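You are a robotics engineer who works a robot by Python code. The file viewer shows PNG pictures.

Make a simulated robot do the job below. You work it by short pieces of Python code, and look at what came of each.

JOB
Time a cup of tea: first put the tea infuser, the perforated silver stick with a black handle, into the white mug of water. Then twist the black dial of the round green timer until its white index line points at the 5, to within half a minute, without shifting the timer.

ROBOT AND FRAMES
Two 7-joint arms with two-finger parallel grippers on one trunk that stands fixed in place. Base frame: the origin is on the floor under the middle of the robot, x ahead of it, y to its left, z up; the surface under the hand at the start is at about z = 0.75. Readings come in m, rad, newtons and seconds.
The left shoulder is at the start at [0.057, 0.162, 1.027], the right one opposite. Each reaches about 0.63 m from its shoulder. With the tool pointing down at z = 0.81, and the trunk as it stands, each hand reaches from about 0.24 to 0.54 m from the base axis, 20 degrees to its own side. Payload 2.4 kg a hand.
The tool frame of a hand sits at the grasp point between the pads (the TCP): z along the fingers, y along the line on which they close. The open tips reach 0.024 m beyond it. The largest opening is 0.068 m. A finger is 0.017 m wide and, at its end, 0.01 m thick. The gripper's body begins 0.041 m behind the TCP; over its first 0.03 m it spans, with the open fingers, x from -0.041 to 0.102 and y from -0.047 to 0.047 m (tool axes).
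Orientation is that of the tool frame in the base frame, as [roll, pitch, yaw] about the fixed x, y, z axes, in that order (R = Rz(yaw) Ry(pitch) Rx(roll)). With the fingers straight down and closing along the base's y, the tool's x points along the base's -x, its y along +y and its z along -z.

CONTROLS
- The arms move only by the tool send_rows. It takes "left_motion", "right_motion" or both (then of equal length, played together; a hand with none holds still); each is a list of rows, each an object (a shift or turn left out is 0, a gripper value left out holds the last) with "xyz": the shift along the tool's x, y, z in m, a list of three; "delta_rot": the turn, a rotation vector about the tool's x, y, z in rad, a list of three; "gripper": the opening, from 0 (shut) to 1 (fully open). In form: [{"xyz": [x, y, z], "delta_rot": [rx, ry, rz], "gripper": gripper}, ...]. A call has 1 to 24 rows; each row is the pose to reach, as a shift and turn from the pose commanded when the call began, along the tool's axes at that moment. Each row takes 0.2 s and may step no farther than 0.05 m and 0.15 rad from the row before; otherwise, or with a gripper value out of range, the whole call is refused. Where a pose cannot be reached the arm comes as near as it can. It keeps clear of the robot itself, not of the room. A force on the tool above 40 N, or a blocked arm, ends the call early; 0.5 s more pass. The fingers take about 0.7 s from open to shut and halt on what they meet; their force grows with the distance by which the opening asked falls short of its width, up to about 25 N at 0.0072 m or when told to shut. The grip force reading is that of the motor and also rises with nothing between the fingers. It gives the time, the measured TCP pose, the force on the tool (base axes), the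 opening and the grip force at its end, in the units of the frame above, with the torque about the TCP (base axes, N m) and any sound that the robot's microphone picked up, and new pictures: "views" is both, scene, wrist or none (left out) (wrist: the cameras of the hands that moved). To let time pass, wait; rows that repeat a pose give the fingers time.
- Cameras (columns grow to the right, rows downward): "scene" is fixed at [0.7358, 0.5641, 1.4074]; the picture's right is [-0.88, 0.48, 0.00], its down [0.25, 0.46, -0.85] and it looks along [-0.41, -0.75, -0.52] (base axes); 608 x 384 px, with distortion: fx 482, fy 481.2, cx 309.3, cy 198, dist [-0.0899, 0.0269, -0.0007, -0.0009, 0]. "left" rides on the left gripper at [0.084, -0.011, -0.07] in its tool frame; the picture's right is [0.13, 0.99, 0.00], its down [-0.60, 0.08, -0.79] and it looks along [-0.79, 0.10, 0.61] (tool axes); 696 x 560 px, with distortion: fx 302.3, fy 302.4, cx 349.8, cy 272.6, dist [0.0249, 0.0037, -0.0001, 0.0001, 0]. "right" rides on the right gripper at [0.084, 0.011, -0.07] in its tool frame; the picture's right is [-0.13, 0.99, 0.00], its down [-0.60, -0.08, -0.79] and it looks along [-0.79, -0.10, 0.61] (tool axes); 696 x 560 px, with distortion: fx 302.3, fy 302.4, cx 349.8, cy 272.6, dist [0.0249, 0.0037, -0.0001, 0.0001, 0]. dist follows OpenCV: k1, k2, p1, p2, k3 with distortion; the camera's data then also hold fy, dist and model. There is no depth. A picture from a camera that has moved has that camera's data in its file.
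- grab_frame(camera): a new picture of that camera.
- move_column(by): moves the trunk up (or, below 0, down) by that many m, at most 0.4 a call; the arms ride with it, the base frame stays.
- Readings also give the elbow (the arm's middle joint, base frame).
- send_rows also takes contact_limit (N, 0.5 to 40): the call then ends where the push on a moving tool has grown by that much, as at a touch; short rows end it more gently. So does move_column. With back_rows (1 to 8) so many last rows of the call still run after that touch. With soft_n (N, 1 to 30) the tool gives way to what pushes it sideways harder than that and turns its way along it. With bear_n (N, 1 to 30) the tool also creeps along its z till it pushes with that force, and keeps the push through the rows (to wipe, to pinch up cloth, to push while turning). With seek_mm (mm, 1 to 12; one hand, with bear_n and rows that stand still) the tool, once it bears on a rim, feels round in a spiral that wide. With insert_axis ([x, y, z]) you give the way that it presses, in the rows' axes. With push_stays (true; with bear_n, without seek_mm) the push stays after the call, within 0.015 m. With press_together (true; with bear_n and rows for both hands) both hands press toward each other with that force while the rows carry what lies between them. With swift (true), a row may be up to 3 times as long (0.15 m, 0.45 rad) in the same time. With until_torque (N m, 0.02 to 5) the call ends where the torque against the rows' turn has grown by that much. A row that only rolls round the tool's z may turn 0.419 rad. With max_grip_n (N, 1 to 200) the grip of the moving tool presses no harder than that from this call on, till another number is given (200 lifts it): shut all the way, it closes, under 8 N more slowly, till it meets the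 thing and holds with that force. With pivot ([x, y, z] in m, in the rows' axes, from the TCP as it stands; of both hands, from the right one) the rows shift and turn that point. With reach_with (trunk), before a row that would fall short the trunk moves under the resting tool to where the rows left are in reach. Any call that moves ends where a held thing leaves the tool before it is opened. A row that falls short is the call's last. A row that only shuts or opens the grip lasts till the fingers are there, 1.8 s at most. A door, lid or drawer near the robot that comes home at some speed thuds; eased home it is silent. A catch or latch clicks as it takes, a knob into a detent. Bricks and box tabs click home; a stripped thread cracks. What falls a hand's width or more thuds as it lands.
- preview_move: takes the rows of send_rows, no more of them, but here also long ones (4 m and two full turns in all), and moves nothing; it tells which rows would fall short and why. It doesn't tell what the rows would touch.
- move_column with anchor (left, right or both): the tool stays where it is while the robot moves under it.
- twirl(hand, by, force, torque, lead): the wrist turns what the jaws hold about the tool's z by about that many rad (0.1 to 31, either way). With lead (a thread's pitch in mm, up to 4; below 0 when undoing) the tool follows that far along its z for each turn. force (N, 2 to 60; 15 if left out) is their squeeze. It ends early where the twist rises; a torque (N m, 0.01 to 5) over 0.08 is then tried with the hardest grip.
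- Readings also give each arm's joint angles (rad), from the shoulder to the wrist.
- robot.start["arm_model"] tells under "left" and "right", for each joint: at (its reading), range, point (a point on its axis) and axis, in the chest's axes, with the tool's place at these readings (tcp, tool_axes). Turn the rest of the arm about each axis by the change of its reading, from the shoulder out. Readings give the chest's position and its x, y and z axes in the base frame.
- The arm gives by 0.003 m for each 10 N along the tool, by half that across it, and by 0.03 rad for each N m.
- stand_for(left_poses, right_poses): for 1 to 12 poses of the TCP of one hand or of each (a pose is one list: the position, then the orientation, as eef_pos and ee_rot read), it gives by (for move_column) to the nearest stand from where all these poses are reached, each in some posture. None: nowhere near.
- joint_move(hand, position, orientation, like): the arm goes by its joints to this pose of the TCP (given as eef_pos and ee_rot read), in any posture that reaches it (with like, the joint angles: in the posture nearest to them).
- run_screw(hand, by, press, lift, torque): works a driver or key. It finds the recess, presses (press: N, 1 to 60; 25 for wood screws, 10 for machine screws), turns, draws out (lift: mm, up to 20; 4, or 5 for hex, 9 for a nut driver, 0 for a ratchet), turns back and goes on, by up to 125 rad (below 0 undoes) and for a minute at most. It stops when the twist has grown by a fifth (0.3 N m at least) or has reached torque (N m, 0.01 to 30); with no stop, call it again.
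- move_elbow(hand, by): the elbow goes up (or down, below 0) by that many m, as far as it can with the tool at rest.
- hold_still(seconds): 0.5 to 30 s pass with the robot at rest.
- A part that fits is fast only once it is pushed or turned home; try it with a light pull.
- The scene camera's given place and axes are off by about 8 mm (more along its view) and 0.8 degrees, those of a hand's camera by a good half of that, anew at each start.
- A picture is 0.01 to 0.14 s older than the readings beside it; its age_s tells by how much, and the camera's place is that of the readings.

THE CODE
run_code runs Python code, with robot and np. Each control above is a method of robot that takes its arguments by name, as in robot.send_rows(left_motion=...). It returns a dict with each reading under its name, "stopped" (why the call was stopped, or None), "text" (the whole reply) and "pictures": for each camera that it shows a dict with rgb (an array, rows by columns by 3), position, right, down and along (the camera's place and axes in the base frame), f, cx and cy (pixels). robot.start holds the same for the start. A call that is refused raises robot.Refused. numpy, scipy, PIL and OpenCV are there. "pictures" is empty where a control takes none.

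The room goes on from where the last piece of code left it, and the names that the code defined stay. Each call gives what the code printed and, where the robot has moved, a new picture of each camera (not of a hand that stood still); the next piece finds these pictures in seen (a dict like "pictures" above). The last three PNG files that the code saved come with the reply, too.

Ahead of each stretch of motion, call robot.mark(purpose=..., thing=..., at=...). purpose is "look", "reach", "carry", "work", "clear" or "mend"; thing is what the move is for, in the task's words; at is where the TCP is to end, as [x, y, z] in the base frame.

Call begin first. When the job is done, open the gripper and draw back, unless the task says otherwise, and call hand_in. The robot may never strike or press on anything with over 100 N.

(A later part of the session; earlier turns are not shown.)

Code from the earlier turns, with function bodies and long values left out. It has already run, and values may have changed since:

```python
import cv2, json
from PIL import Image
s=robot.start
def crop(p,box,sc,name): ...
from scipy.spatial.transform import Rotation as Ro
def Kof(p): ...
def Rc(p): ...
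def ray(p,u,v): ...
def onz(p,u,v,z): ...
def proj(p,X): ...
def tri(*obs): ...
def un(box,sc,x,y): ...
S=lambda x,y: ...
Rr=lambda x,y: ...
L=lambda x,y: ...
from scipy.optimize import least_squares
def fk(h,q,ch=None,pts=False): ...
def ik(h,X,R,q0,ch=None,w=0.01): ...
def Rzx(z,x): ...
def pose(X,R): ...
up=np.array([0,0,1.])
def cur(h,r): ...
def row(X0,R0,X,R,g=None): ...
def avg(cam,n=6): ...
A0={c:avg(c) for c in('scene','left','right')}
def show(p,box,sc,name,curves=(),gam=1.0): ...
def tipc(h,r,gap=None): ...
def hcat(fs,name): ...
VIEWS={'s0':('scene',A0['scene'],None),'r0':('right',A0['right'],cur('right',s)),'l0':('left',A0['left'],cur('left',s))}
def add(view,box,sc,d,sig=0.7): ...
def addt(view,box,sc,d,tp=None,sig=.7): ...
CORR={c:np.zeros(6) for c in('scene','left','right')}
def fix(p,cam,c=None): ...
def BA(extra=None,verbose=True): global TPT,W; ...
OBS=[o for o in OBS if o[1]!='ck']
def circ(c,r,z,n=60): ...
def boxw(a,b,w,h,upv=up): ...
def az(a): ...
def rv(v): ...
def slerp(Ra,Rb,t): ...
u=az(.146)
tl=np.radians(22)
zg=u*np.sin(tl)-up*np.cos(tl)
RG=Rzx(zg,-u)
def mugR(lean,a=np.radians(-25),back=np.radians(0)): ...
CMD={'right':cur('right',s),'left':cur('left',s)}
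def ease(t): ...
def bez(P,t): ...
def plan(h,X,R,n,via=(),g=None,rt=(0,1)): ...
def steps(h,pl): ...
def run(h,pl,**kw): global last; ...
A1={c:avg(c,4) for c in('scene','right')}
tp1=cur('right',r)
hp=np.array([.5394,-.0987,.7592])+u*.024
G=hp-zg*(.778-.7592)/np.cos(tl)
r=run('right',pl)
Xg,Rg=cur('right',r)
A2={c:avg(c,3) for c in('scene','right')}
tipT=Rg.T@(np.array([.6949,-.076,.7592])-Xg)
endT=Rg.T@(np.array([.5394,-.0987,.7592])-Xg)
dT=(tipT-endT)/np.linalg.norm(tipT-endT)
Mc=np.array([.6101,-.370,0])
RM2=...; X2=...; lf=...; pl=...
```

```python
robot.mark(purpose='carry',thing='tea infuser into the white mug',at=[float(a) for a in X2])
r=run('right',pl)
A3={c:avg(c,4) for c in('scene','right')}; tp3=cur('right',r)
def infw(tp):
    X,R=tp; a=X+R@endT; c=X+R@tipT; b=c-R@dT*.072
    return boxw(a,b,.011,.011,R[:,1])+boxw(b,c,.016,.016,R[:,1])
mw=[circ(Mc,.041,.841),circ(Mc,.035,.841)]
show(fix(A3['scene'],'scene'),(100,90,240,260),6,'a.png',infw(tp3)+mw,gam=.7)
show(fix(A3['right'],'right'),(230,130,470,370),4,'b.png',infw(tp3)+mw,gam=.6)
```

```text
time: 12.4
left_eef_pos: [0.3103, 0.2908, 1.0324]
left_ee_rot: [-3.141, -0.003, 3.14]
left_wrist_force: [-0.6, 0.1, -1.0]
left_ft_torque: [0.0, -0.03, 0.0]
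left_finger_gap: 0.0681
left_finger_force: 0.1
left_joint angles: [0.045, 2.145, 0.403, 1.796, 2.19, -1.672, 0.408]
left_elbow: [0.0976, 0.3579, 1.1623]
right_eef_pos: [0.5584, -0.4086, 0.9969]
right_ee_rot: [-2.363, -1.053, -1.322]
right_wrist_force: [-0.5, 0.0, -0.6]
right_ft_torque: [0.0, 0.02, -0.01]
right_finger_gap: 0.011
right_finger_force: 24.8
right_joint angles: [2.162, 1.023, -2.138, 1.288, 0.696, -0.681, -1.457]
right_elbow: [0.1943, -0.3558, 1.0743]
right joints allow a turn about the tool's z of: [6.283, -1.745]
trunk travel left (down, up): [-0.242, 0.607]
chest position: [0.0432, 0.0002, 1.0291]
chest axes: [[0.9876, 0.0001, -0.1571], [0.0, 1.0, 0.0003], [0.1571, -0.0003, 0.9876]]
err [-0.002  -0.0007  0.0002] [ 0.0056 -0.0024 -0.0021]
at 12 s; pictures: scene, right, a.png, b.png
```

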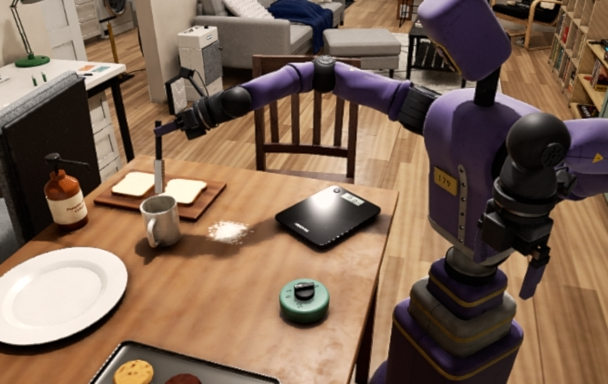

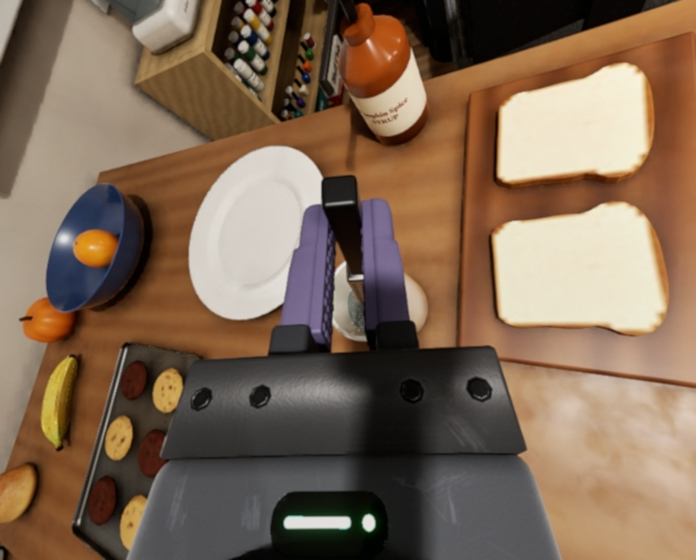

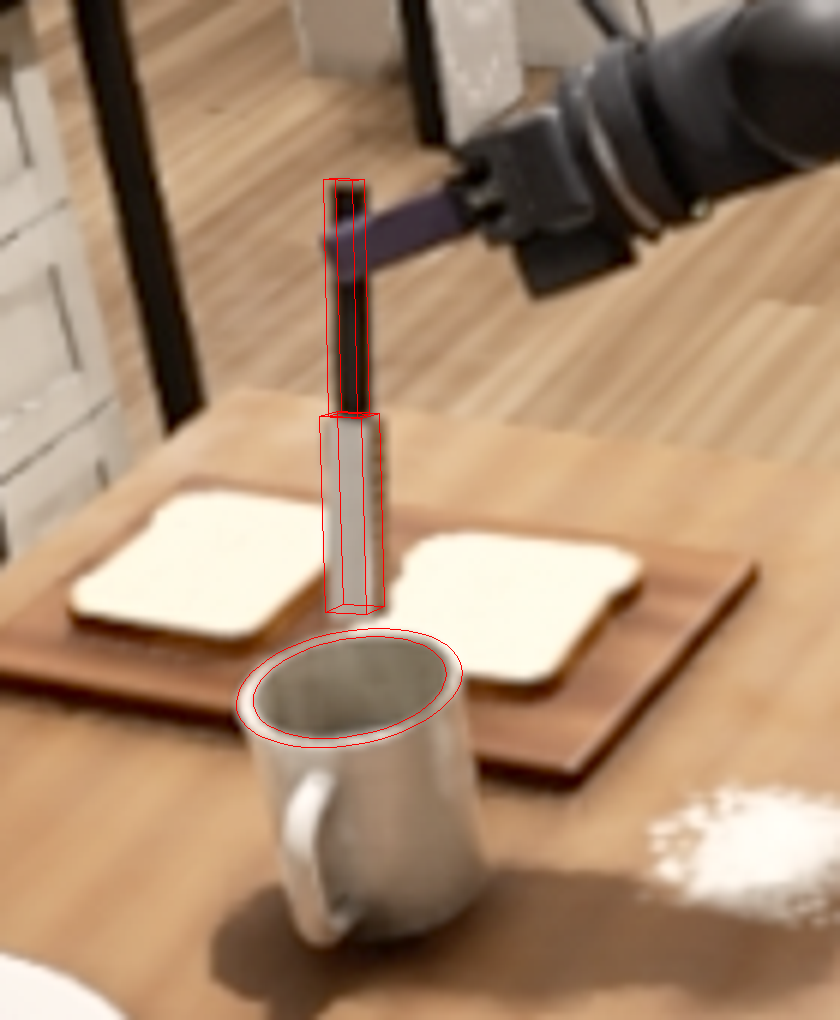

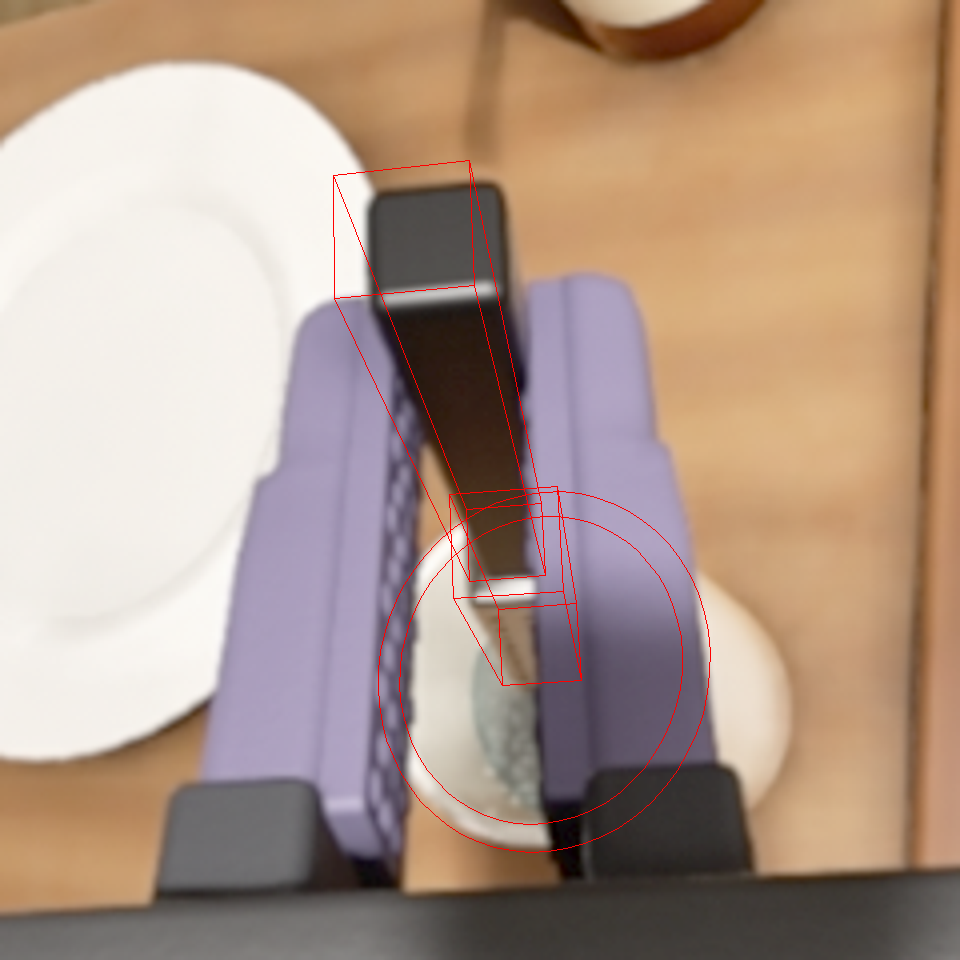

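```python
CMD['right']=(CMD['right'][0]+[-.001,-.0004,0],CMD['right'][1])
t1=Mc+up*.866-lf*.012; t2=Mc+up*.759+lf*.018
tm=t1+(t2-t1)*.88
Xm=tm-RM2@tipT; X2=t2-RM2@tipT
robot.mark(purpose='carry',thing='tea infuser into the white mug',at=[float(a) for a in X2])
r=run('right',plan('right',Xm,RM2,11))
if not r['stopped'] and np.linalg.norm(r['right_wrist_force'])<2.5:
    r=run('right',[(Xm+(X2-Xm)*i/12,RM2,None) for i in range(1,13)],contact_limit=2.0)
tp4=cur('right',r); print('tip',tp4[0]+tp4[1]@tipT)
A4={c:avg(c,4) for c in('scene','right')}
show(fix(A4['scene'],'scene'),(100,130,240,260),7,'a.png',infw(tp4)+mw,gam=.7)
show(fix(A4['right'],'right'),(230,130,470,370),4,'b.png',mw,gam=.6)
```

```text
time: 15.6
left_eef_pos: [0.3104, 0.2909, 1.0323]
left_ee_rot: [-3.141, -0.003, 3.14]
left_wrist_force: [-0.7, 0.0, 0.2]
left_ft_torque: [-0.01, 0.02, -0.02]
left_finger_gap: 0.0681
left_finger_force: 0.1
left_joint angles: [0.045, 2.145, 0.403, 1.796, 2.19, -1.672, 0.408]
left_elbow: [0.0976, 0.3579, 1.1623]
right_eef_pos: [0.5669, -0.3998, 0.8959]
right_ee_rot: [-2.2, -0.968, -1.459]
right_wrist_force: [0.1, 0.7, -1.5]
right_ft_torque: [-0.01, 0.02, 0.05]
right_finger_gap: 0.011
right_finger_force: 25.1
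right_joint angles: [1.777, 0.984, -1.997, 1.211, 0.262, -0.583, -0.941]
right_elbow: [0.2088, -0.3459, 1.0251]
right joints allow a turn about the tool's z of: [6.283, -2.443]
trunk travel left (down, up): [-0.242, 0.607]
chest position: [0.0433, 0.0004, 1.0291]
chest axes: [[0.9876, 0.0, -0.1572], [0.0, 1.0, 0.0002], [0.1572, -0.0002, 0.9876]]
err [ 0.0003 -0.0008  0.0001] [ 0.0045 -0.0022 -0.0006]
time: 18.5
left_eef_pos: [0.3103, 0.291, 1.0324]
left_ee_rot: [-3.141, -0.003, 3.14]
left_wrist_force: [-0.4, -0.3, -0.7]
left_ft_torque: [0.01, 0.0, -0.03]
left_finger_gap: 0.0681
left_finger_force: 0.2
left_joint angles: [0.045, 2.147, 0.403, 1.794, 2.19, -1.672, 0.408]
left_elbow: [0.0976, 0.3579, 1.1623]
right_eef_pos: [0.5683, -0.3961, 0.8868]
right_ee_rot: [-2.197, -0.969, -1.459]
right_wrist_force: [0.0, -0.4, -0.1]
right_ft_torque: [-0.01, -0.03, 0.0]
right_finger_gap: 0.011
right_finger_force: 25.5
right_joint angles: [1.738, 0.97, -1.979, 1.197, 0.22, -0.586, -0.901]
right_elbow: [0.2138, -0.3472, 1.0198]
right joints allow a turn about the tool's z of: [6.283, -2.443]
trunk travel left (down, up): [-0.243, 0.607]
chest position: [0.0432, 0.0004, 1.0291]
chest axes: [[0.9876, 0.0001, -0.1571], [-0.0001, 1.0, 0.0002], [0.1571, -0.0002, 0.9876]]
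stopped in row 12 (right hand): the force on the tool changed by as much as was asked; the commanded pose now lies on the row's line, as far along as the tool got
err [-0.0003 -0.      0.0039] [ 0.0037 -0.004   0.0018]
tip [ 0.6205 -0.3547  0.7632]
at 18 s; pictures: scene, right, a.png, b.png
```

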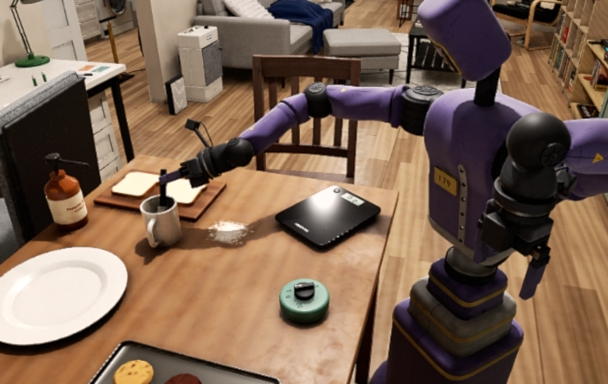

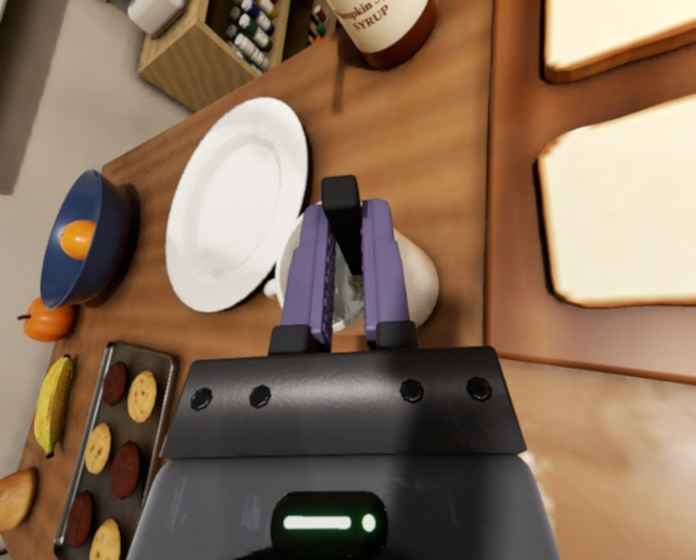

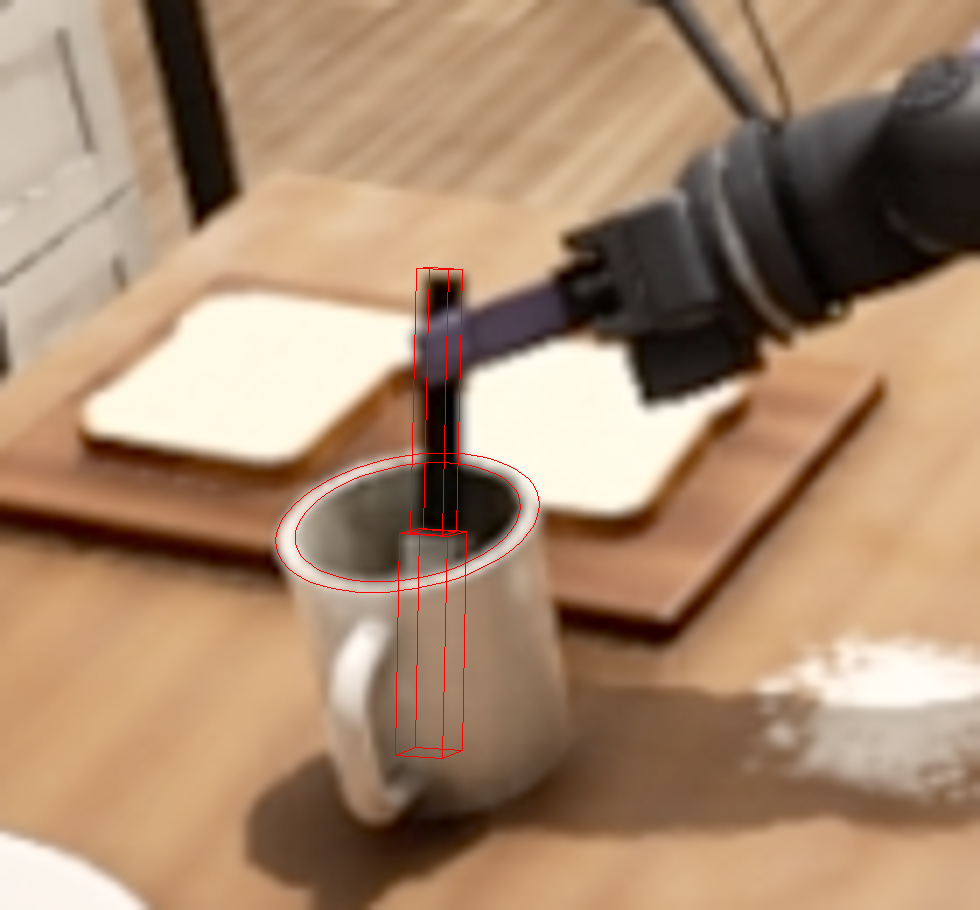

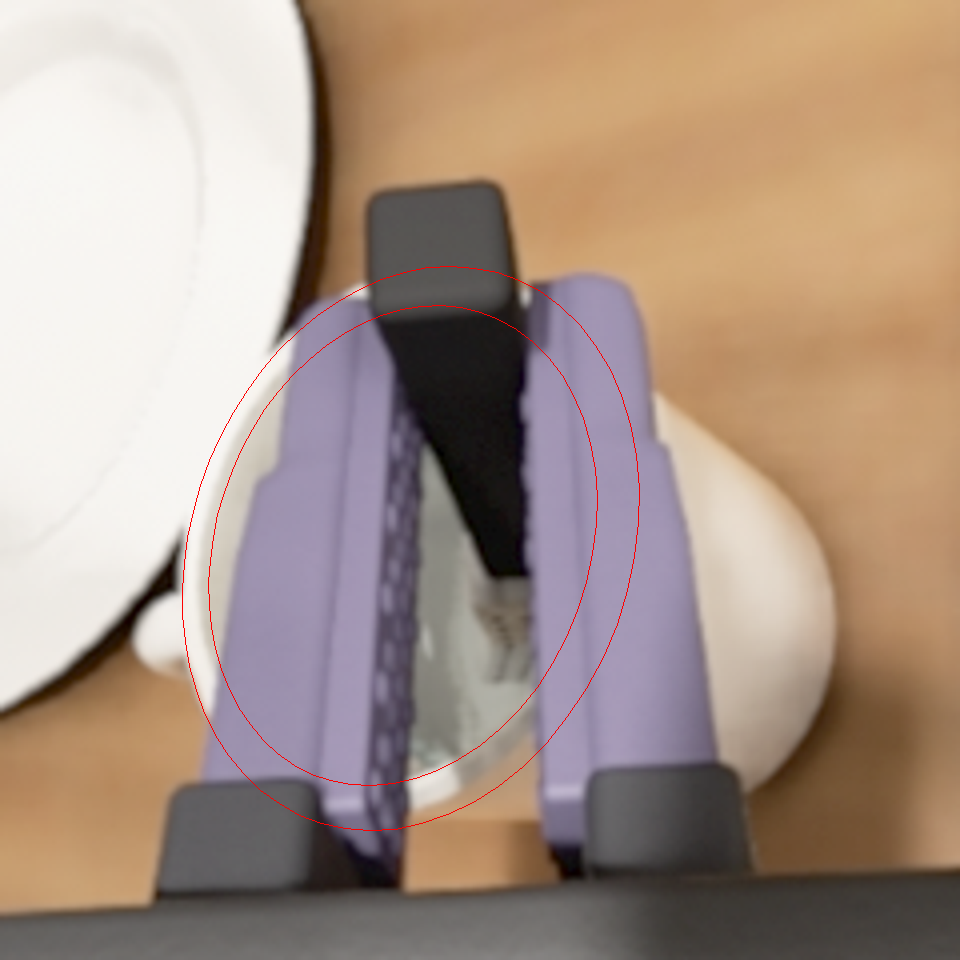

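```python
Xc,Rcm=CMD['right']; CMD['right']=(Xc,RM2); Rcm=RM2
robot.mark(purpose='clear',thing='tea infuser',at=[float(a) for a in Xc])
r=run('right',[(Xc,Rcm,g) for g in(.22,.34,.7)])
tp5=cur('right',r); A5={c:avg(c,4) for c in('scene','right')}
show(fix(A5['scene'],'scene'),(100,130,240,260),7,'a.png',mw,gam=.7)
```

```text
time: 19.8
left_eef_pos: [0.3103, 0.2909, 1.0324]
left_ee_rot: [-3.141, -0.003, 3.14]
left_wrist_force: [0.2, 0.5, -0.2]
left_mean force: [0.0, -0.05, 0.05]
left_ft_torque: [-0.01, 0.02, -0.01]
left_finger_gap: 0.0681
left_finger_force: 0.0
left_joint angles: [0.045, 2.145, 0.403, 1.796, 2.19, -1.672, 0.408]
left_elbow: [0.0976, 0.3579, 1.1623]
right_eef_pos: [0.5683, -0.3961, 0.8867]
right_ee_rot: [-2.203, -0.966, -1.457]
right_wrist_force: [0.1, 0.1, -0.4]
right_mean force: [0.18, 0.03, 0.17]
right_ft_torque: [0.05, 0.0, 0.01]
right_finger_gap: 0.0476
right_finger_force: 0.1
right_joint angles: [1.74, 0.97, -1.981, 1.197, 0.227, -0.585, -0.906]
right_elbow: [0.2138, -0.3472, 1.0198]
right joints allow a turn about the tool's z of: [6.283, -2.443]
trunk travel left (down, up): [-0.243, 0.607]
chest position: [0.0433, 0.0004, 1.0291]
chest axes: [[0.9876, 0.0, -0.1571], [0.0, 1.0, 0.0002], [0.1571, -0.0002, 0.9876]]
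err [ 0.      0.     -0.0001] [ 0.0063 -0.0003 -0.0011]
at 20 s; pictures: scene, right, a.png
```

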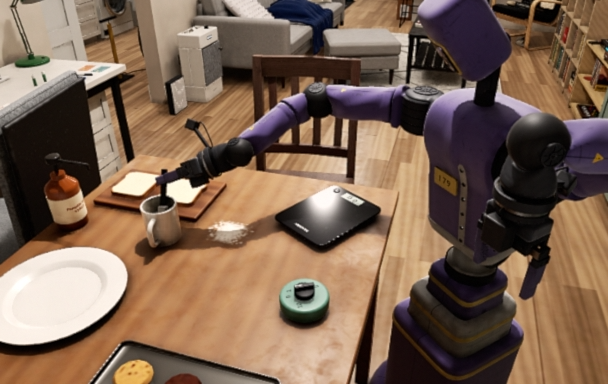

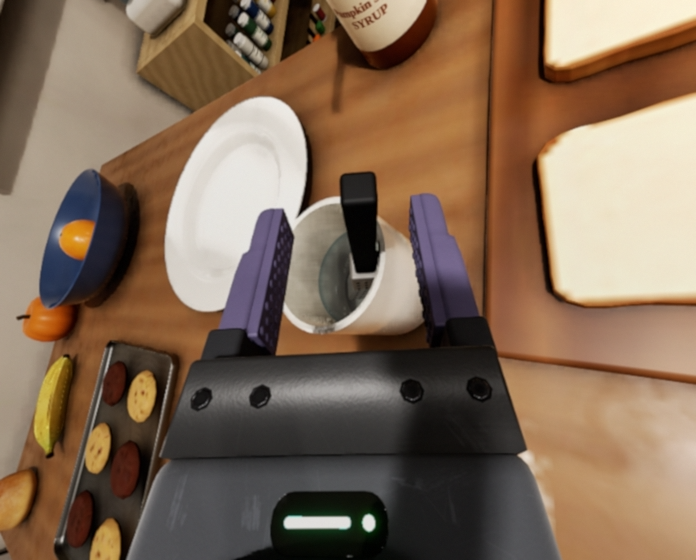

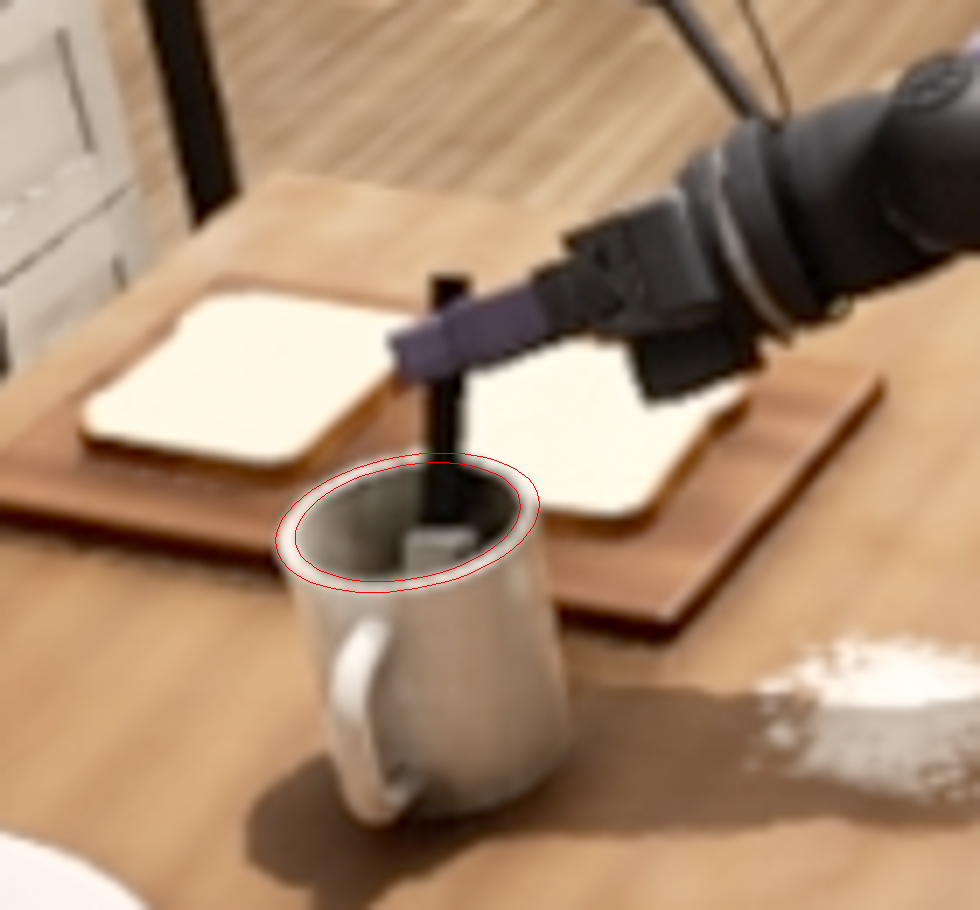

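```python
def rect(p,c,z,half=.055,res=.0002,gam=.6,name=None,marks=()):
    n=int(round(2*half/res)); ii=(np.arange(n)-(n-1)/2)*res
    xx,yy=np.meshgrid(c[0]+ii,c[1]-ii); P=np.c_[xx.ravel(),yy.ravel(),np.full(n*n,z)]
    Xc=(P-p['position'])@Rc(p); x=Xc[:,0]/Xc[:,2];y=Xc[:,1]/Xc[:,2];k1,k2,p1,p2,_=p['dist'];r2=x*x+y*y;k=1+k1*r2+k2*r2*r2
    U=p['f']*(x*k+2*p1*x*y+p2*(r2+2*x*x))+p['cx'];V=p['fy']*(y*k+p1*(r2+2*y*y)+2*p2*x*y)+p['cy']
    a=cv2.remap((255*(p['rgb']/255.)**gam).astype(np.uint8),U.reshape(n,n).astype(np.float32),V.reshape(n,n).astype(np.float32),cv2.INTER_CUBIC)
    cv2.drawMarker(a,(n//2,n//2),(255,0,0),cv2.MARKER_CROSS,14,1)
    for rr in marks: cv2.circle(a,(n//2,n//2),int(rr/res),(255,0,0),1)
    return a
tc=np.array([.430,-.0207])
Image.fromarray(np.vstack([np.hstack([rect(fix(A0[c],c),tc,z,gam=g) for c in('scene','right','left')]) for z,g in((.7805,.8),(.8045,.45))])).save('a.png')
for k in('n0','n1','n5','n10','idx'):
    d=W[k][:2]-tc; print(k,np.linalg.norm(d),np.degrees(np.arctan2(d[1],d[0])))
```

```text
n0 0.031051059905499605 -14.81160928307865
n1 0.030726202412367166 -44.074433754243415
n5 0.030817719305027004 -165.67805473551292
n10 0.03058870974665301 44.58007063246698
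idx 0.017773429574634465 -15.241620178863954
at 20 s; pictures: a.png
```

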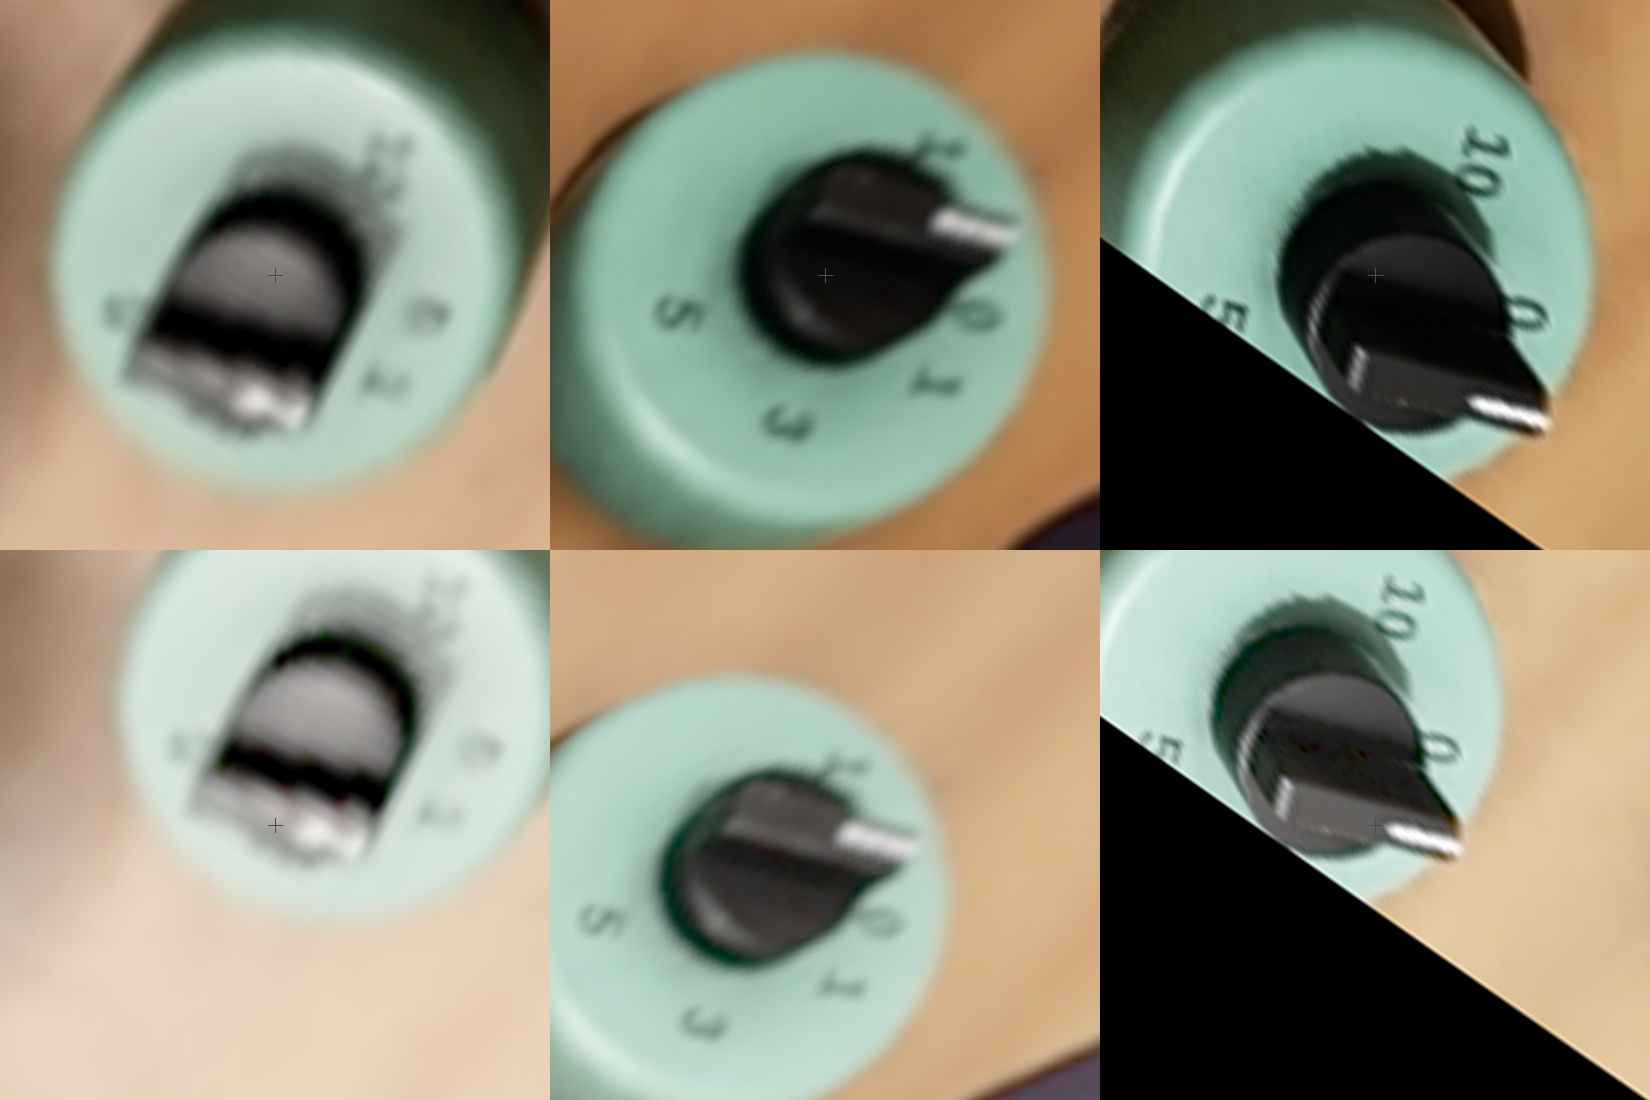

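```python
RT0=Rzx(-up,az(np.radians(-15))); TH=np.array([*tc,.86]); TG=np.array([*tc,.8185])
Xc,Rcm=CMD['right']
pl=plan('right',TH,RT0,20,via=[Xc-Rcm[:,2]*.10,Xc-Rcm[:,2]*.17+[0,.04,0],TH+[0,-.02,.09]],g=.5,rt=(.13,1))
print(steps('right',pl),robot.preview_move(right_motion=[row(*CMD['right'],*p) for p in pl])['text'])
hc=Xc+Rcm@np.array([0,.006,.0205]); q=np.array(r['right_joint angles'])
for i,p in enumerate(pl):
    q,e1,e2=ik('right',p[0],p[1],q)
    print(i,p[0],'handle in tool',p[1].T@(hc-p[0]),round(p[2],2),q.round(2))
```

```text
(np.float64(0.04143919770061055), 0.12433863009048086) every row is in reach
0 [ 0.5662 -0.3951  0.8876] handle in tool [0.    0.006 0.023] 0.7 [ 1.74  0.95 -1.99  1.17  0.24 -0.58 -0.92]
1 [ 0.56   -0.3921  0.89  ] handle in tool [0.0001 0.0061 0.0302] 0.7 [ 1.75  0.98 -1.99  1.24  0.23 -0.62 -0.92]
2 [ 0.5501 -0.3869  0.8939] handle in tool [0.0005 0.0066 0.0421] 0.69 [ 1.78  1.03 -1.99  1.34  0.23 -0.67 -0.93]
3 [ 0.5371 -0.3791  0.899 ] handle in tool [0.0026 0.0078 0.058 ] 0.68 [ 1.82  1.08 -2.    1.46  0.25 -0.73 -0.97]
4 [ 0.5219 -0.3678  0.9049] handle in tool [0.008  0.0106 0.0772] 0.67 [ 1.87  1.14 -2.01  1.59  0.32 -0.79 -1.05]
5 [ 0.5054 -0.3522  0.9114] handle in tool [0.0187 0.0159 0.0986] 0.66 [ 1.94  1.19 -2.02  1.72  0.42 -0.86 -1.15]
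6 [ 0.489  -0.3313  0.9178] handle in tool [0.0362 0.0253 0.1203] 0.65 [ 2.    1.22 -2.02  1.84  0.54 -0.94 -1.25]
7 [ 0.4735 -0.3044  0.9236] handle in tool [0.0614 0.0402 0.1398] 0.63 [ 2.06  1.21 -2.01  1.94  0.67 -1.04 -1.34]
8 [ 0.46   -0.2717  0.9281] handle in tool [0.0936 0.0618 0.1544] 0.62 [ 2.11  1.16 -1.99  2.01  0.82 -1.15 -1.39]
9 [ 0.449  -0.234   0.9305] handle in tool [0.1304 0.0905 0.1614] 0.6 [ 2.14  1.07 -1.97  2.04  0.97 -1.24 -1.4 ]
10 [ 0.4409 -0.1933  0.9305] handle in tool [0.1682 0.1254 0.159 ] 0.58 [ 2.14  0.95 -1.93  2.03  1.13 -1.3  -1.41]
11 [ 0.4354 -0.1525  0.9274] handle in tool [0.2028 0.1644 0.147 ] 0.57 [ 2.13  0.8  -1.9   1.96  1.28 -1.33 -1.42]
12 [ 0.4321 -0.1146  0.9212] handle in tool [0.2307 0.2044 0.1266] 0.55 [ 2.1   0.66 -1.86  1.87  1.4  -1.36 -1.45]
13 [ 0.4305 -0.0821  0.9123] handle in tool [0.2496 0.242  0.1003] 0.54 [ 2.05  0.54 -1.83  1.75  1.51 -1.37 -1.51]
14 [ 0.4299 -0.057   0.9013] handle in tool [0.2594 0.2742 0.0714] 0.53 [ 2.    0.44 -1.81  1.62  1.59 -1.39 -1.59]
15 [ 0.4298 -0.0395  0.8894] handle in tool [0.2614 0.2992 0.0431] 0.52 [ 1.96  0.36 -1.79  1.51  1.65 -1.4  -1.67]
16 [ 0.4299 -0.0289  0.878 ] handle in tool [0.2585 0.3168 0.0182] 0.51 [ 1.91  0.3  -1.78  1.42  1.69 -1.42 -1.74]
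17 [ 0.43   -0.0235  0.8685] handle in tool [ 0.2537  0.3277 -0.001 ] 0.5 [ 1.88  0.27 -1.78  1.34  1.72 -1.43 -1.8 ]
18 [ 0.43   -0.0212  0.8622] handle in tool [ 0.2496  0.3333 -0.0131] 0.5 [ 1.86  0.25 -1.78  1.3   1.73 -1.44 -1.84]
19 [ 0.43   -0.0207  0.86  ] handle in tool [ 0.248   0.3351 -0.0172] 0.5 [ 1.85  0.24 -1.78  1.29  1.74 -1.44 -1.86]
at 20 s; pictures: scene
```

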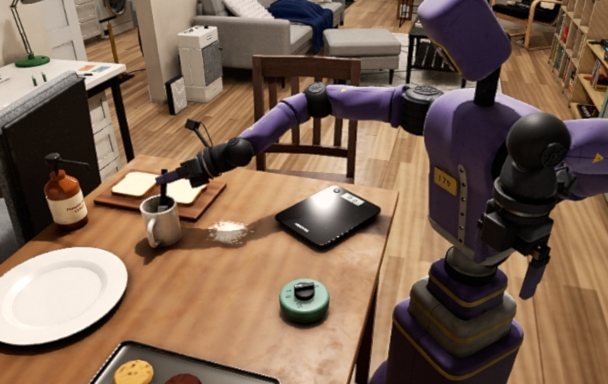

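```python
robot.mark(purpose='reach',thing='black dial of the green timer',at=[float(a) for a in TG])
r=run('right',pl)
tp6=cur('right',r); A6={c:avg(c,4) for c in('scene','right')}
print(tp6[1].T@(A6['right']['position']-tp6[0]))
p=fix(A6['right'],'right')
Image.fromarray(np.hstack([rect(p,tc,z,gam=g,marks=(.018,)) for z,g in((.7805,.8),(.7925,.45),(.8045,.45))])).save('a.png')
show(p,(220,40,480,280),4,'b.png',gam=.6)
```

```text
time: 24.3
left_eef_pos: [0.3111, 0.2921, 1.0325]
left_ee_rot: [-3.14, -0.003, 3.14]
left_wrist_force: [-0.6, 0.7, -0.2]
left_ft_torque: [0.02, -0.01, 0.0]
left_finger_gap: 0.0681
left_finger_force: 0.0
left_joint angles: [0.045, 2.145, 0.403, 1.799, 2.189, -1.669, 0.412]
left_elbow: [0.097, 0.3557, 1.1641]
right_eef_pos: [0.43, -0.0191, 0.8592]
right_ee_rot: [3.141, -0.003, -0.266]
right_wrist_force: [-0.6, -0.7, -0.3]
right_ft_torque: [-0.01, -0.06, -0.02]
right_finger_gap: 0.0344
right_finger_force: 0.1
right_joint angles: [1.861, 0.257, -1.787, 1.34, 1.735, -1.422, -1.819]
right_elbow: [0.2943, -0.1989, 1.0557]
right joints allow a turn about the tool's z of: [5.061, -1.047]
trunk travel left (down, up): [-0.243, 0.607]
chest position: [0.0437, 0.0018, 1.03]
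chest axes: [[0.9877, -0.0002, -0.1566], [0.0, 1.0, -0.0016], [0.1566, 0.0016, 0.9877]]
err [ 0.      0.0016 -0.0008] [-0.0014 -0.0027 -0.0042]
[ 0.0836  0.0103 -0.0697]
at 24 s; pictures: scene, right, a.png, b.png
```

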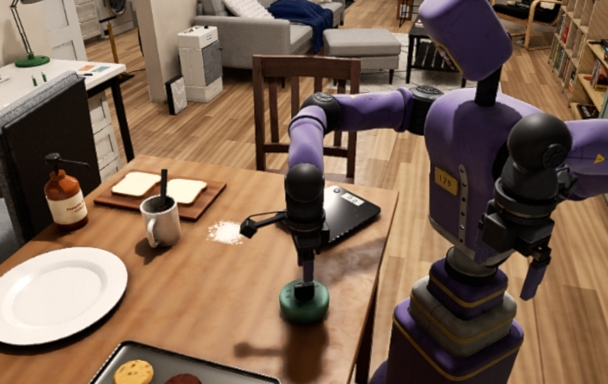

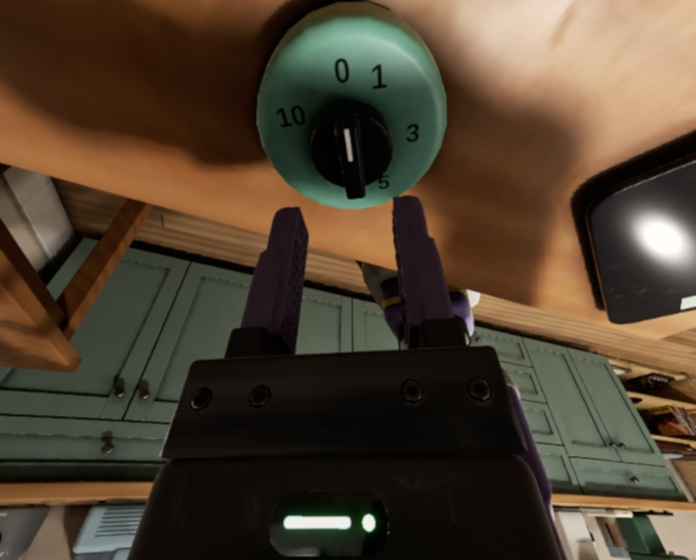

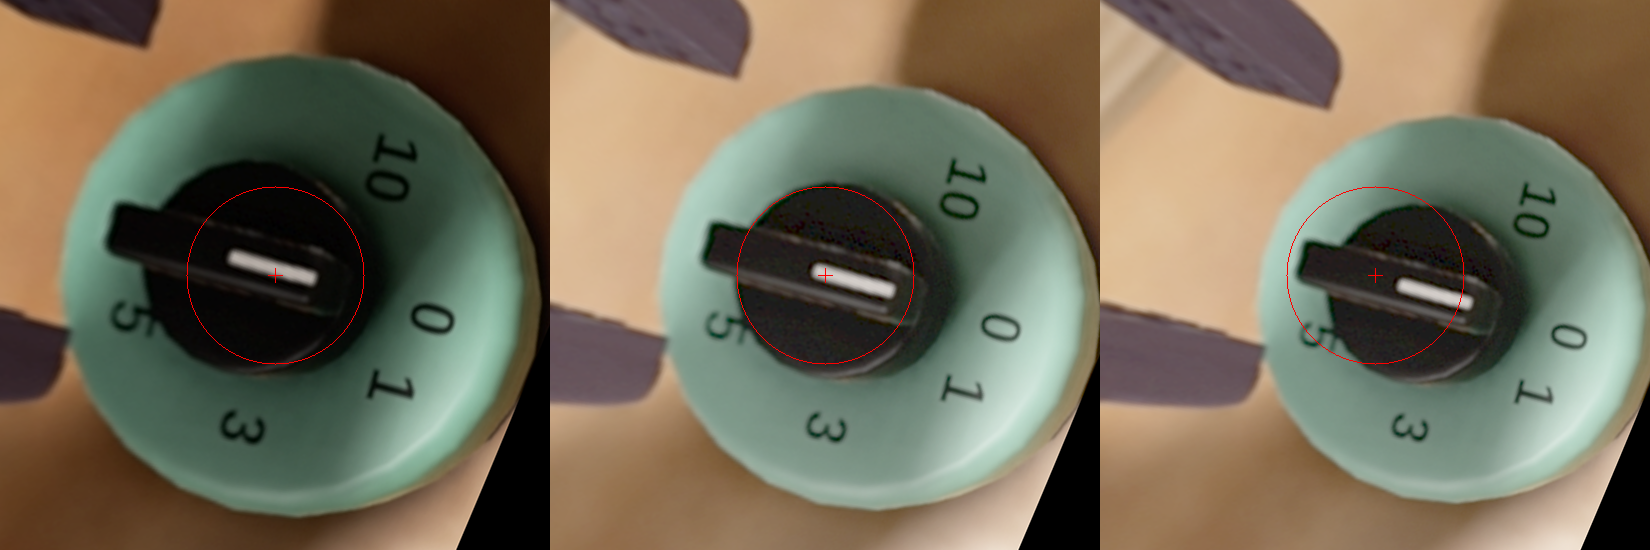

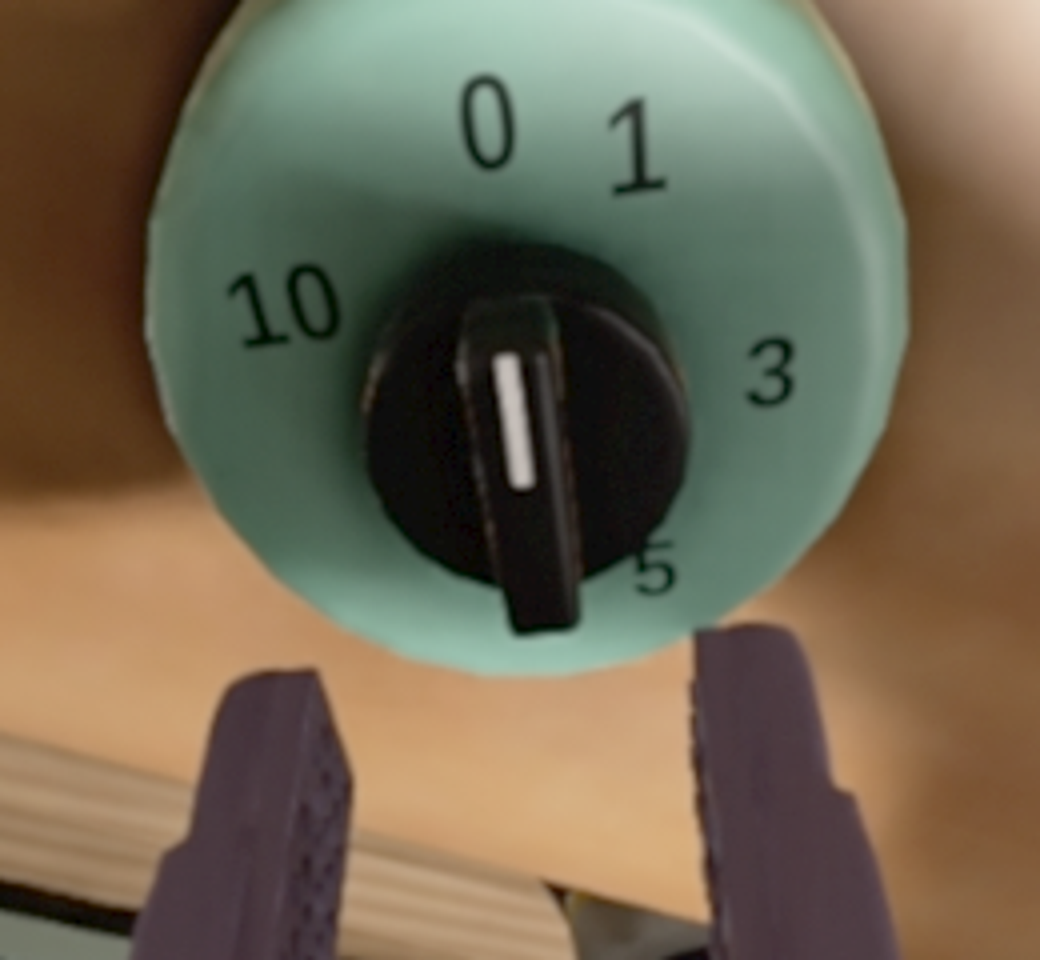

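```python
VIEWS['r6']=('right',A6['right'],tp6)
add('r6',(220,40),4,{'n0':(487,122),'n1':(636,147),'n3':(771,373),'n5':(654,568),'n10':(286,306),'idx':(506,354),'idx2':(523,488)},1.5)
add('r0',(260,100),4,{'n3':(912,259),'idx2':(1013,318)})
add('l0',(0,40),4,{'idx2':(87,378)})
BA(extra=lambda W:[(W[k][2]-W['n0'][2])/.0002 for k in('n1','n3','n5','n10')]+[(W['idx'][2]-W['idx2'][2])/.0002],verbose=False)
for k in('n0','n1','n3','n5','n10','idx','idx2'): print(k,W[k])
def fitdial(P):
    o=least_squares(lambda x:np.concatenate([x[:2]+x[2]*az(x[3]-x[4]*m)[:2]-P[m][:2] for m in P]),[.43,-.02,.03,-.26,.52]); return o.x,np.abs(o.fun).max()
print(fitdial({m:W['n%d'%m] for m in(0,1,3,5,10)}))
p=fix(A6['right'],'right')
print(fitdial({int(o[1][1:]):onz(p,o[2],o[3],W['n0'][2]) for o in OBS if o[0]=='r6' and o[1][0]=='n'}))
for z in(.790,.792,.794):
    pts=np.array([onz(p,*un((220,40),4,*a),z) for a in[(366,440),(385,505),(430,560),(490,588),(600,575),(665,510),(690,440),(672,370),(620,318)]])
    print(z,least_squares(lambda x:np.linalg.norm(pts[:,:2]-x[:2],axis=1)-x[2],[.43,-.02,.018]).x)
print(CORR)
```

```text
n0 [ 0.461  -0.0291  0.7797]
n1 [ 0.4528 -0.0429  0.7797]
n3 [ 0.4231 -0.0511  0.7797]
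n5 [ 0.4011 -0.0289  0.7797]
n10 [0.4526 0.0008 0.7797]
idx [ 0.4483 -0.0261  0.8036]
idx2 [ 0.4342 -0.0223  0.8036]
(array([ 0.431 , -0.0211,  0.0309, -0.2626,  0.523 ]), np.float64(0.0001917374559116669))
(array([ 0.4309, -0.0211,  0.031 , -0.264 ,  0.5235]), np.float64(0.0001997607720032879))
0.79 [ 0.4297 -0.0211  0.0196]
0.792 [ 0.4308 -0.0215  0.0194]
0.794 [ 0.4319 -0.0219  0.0191]
{'scene': array([ 0.0012,  0.004 , -0.0121, -0.0083, -0.0072,  0.0016]), 'left': array([ 0.0041,  0.0035,  0.0023, -0.0004, -0.0021, -0.0024]), 'right': array([ 0.0014, -0.0002,  0.002 ,  0.0015,  0.0016, -0.0044])}
at 24 s; pictures: none, as the robot has not moved
```

```python
pf=fix(A0['right'],'right'); Xs,Rs=cur('right',s)
camT=(Rs.T@(pf['position']-Xs),Rs.T@Rc(pf))
def viatool(p,tp):
    q=dict(p); q['position']=tp[0]+tp[1]@camT[0]; q['right'],q['down'],q['along']=(tp[1]@camT[1]).T; return q
p2=viatool(A6['right'],tp6)
for z in(.779,.780,.781): print(z,fitdial({int(o[1][1:]):onz(p2,o[2],o[3],z) for o in OBS if o[0]=='r6' and o[1][0]=='n'}))
for A,tp in((A0,(Xs,Rs)),(A1,tp1),(A2,(Xg,Rg)),(A3,tp3),(A4,tp4),(A5,tp5),(A6,tp6)):
    print(tp[1].T@(A['right']['position']-tp[0]),Ro.from_matrix(tp[1].T@Rc(A['right'])@camT[1].T).as_rotvec())
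```

```text
0.779 (array([ 0.4315, -0.0209,  0.0314, -0.2664,  0.5235]), np.float64(0.00020523293977670054))
0.78 (array([ 0.432 , -0.0211,  0.0312, -0.2664,  0.5235]), np.float64(0.00020386587081533403))
0.781 (array([ 0.4325, -0.0214,  0.031 , -0.2664,  0.5235]), np.float64(0.00020249880100248197))
[ 0.0856  0.0105 -0.071 ] [-0.0023 -0.0019  0.0039]
[ 0.0842  0.0116 -0.0697] [-0.0028 -0.0012  0.0013]
[ 0.0855  0.0114 -0.0708] [-0.0003 -0.0006  0.0007]
[ 0.0827  0.0125 -0.0695] [ 0.0007 -0.      0.0007]
[ 0.0826  0.0106 -0.0699] [-0.0038  0.001   0.005 ]
[ 0.0831  0.0122 -0.0711] [-0.003  -0.0002  0.0022]
[ 0.0836  0.0103 -0.0697] [-0.0035 -0.      0.0013]
at 24 s; pictures: none, as the robot has not moved
```

```python
CMD['right']=(np.array([.4298,-.0191,.8592]),slerp(CMD['right'][1],tp6[1],.6))
tc=np.array([.4312,-.0211]); TG=np.array([*tc,.8182]); RT0=Rzx(-up,az(-.2655))
robot.mark(purpose='reach',thing='black dial of the green timer',at=[float(a) for a in TG])
r=run('right',plan('right',TG,RT0,6,g=.33)+[(TG,RT0,0.)],max_grip_n=15)
tp7=cur('right',r); A7={c:avg(c,4) for c in('scene','right','left')}
Image.fromarray(np.hstack([rect(fix(A7[c],c),tc,.78,gam=.6,marks=(.031,)) for c in A7])).save('a.png')
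```

```text
time: 27.3
left_eef_pos: [0.3112, 0.292, 1.0326]
left_ee_rot: [-3.14, -0.003, 3.14]
left_wrist_force: [-0.4, 0.8, -0.1]
left_ft_torque: [0.02, 0.02, 0.02]
left_finger_gap: 0.0681
left_finger_force: 0.0
left_joint angles: [0.045, 2.145, 0.403, 1.799, 2.189, -1.669, 0.412]
left_elbow: [0.097, 0.3557, 1.1641]
right_eef_pos: [0.4317, -0.0226, 0.8176]
right_ee_rot: [-3.141, -0.002, -0.261]
right_wrist_force: [0.9, 1.0, 0.3]
right_ft_torque: [0.05, -0.06, 0.02]
right_finger_gap: 0.0098
right_finger_force: 15.9
right_joint angles: [1.765, 0.258, -1.815, 1.318, 1.665, -1.349, -1.834]
right_elbow: [0.2958, -0.1997, 1.0295]
right joints allow a turn about the tool's z of: [4.887, -1.047]
trunk travel left (down, up): [-0.243, 0.607]
chest position: [0.0439, 0.0017, 1.03]
chest axes: [[0.9876, -0.0002, -0.1567], [0.0, 1.0, -0.0016], [0.1567, 0.0016, 0.9876]]
err [ 0.0005 -0.0015 -0.0006] [ 0.0001 -0.0021  0.0045]
at 27 s; pictures: scene, right, a.png
```

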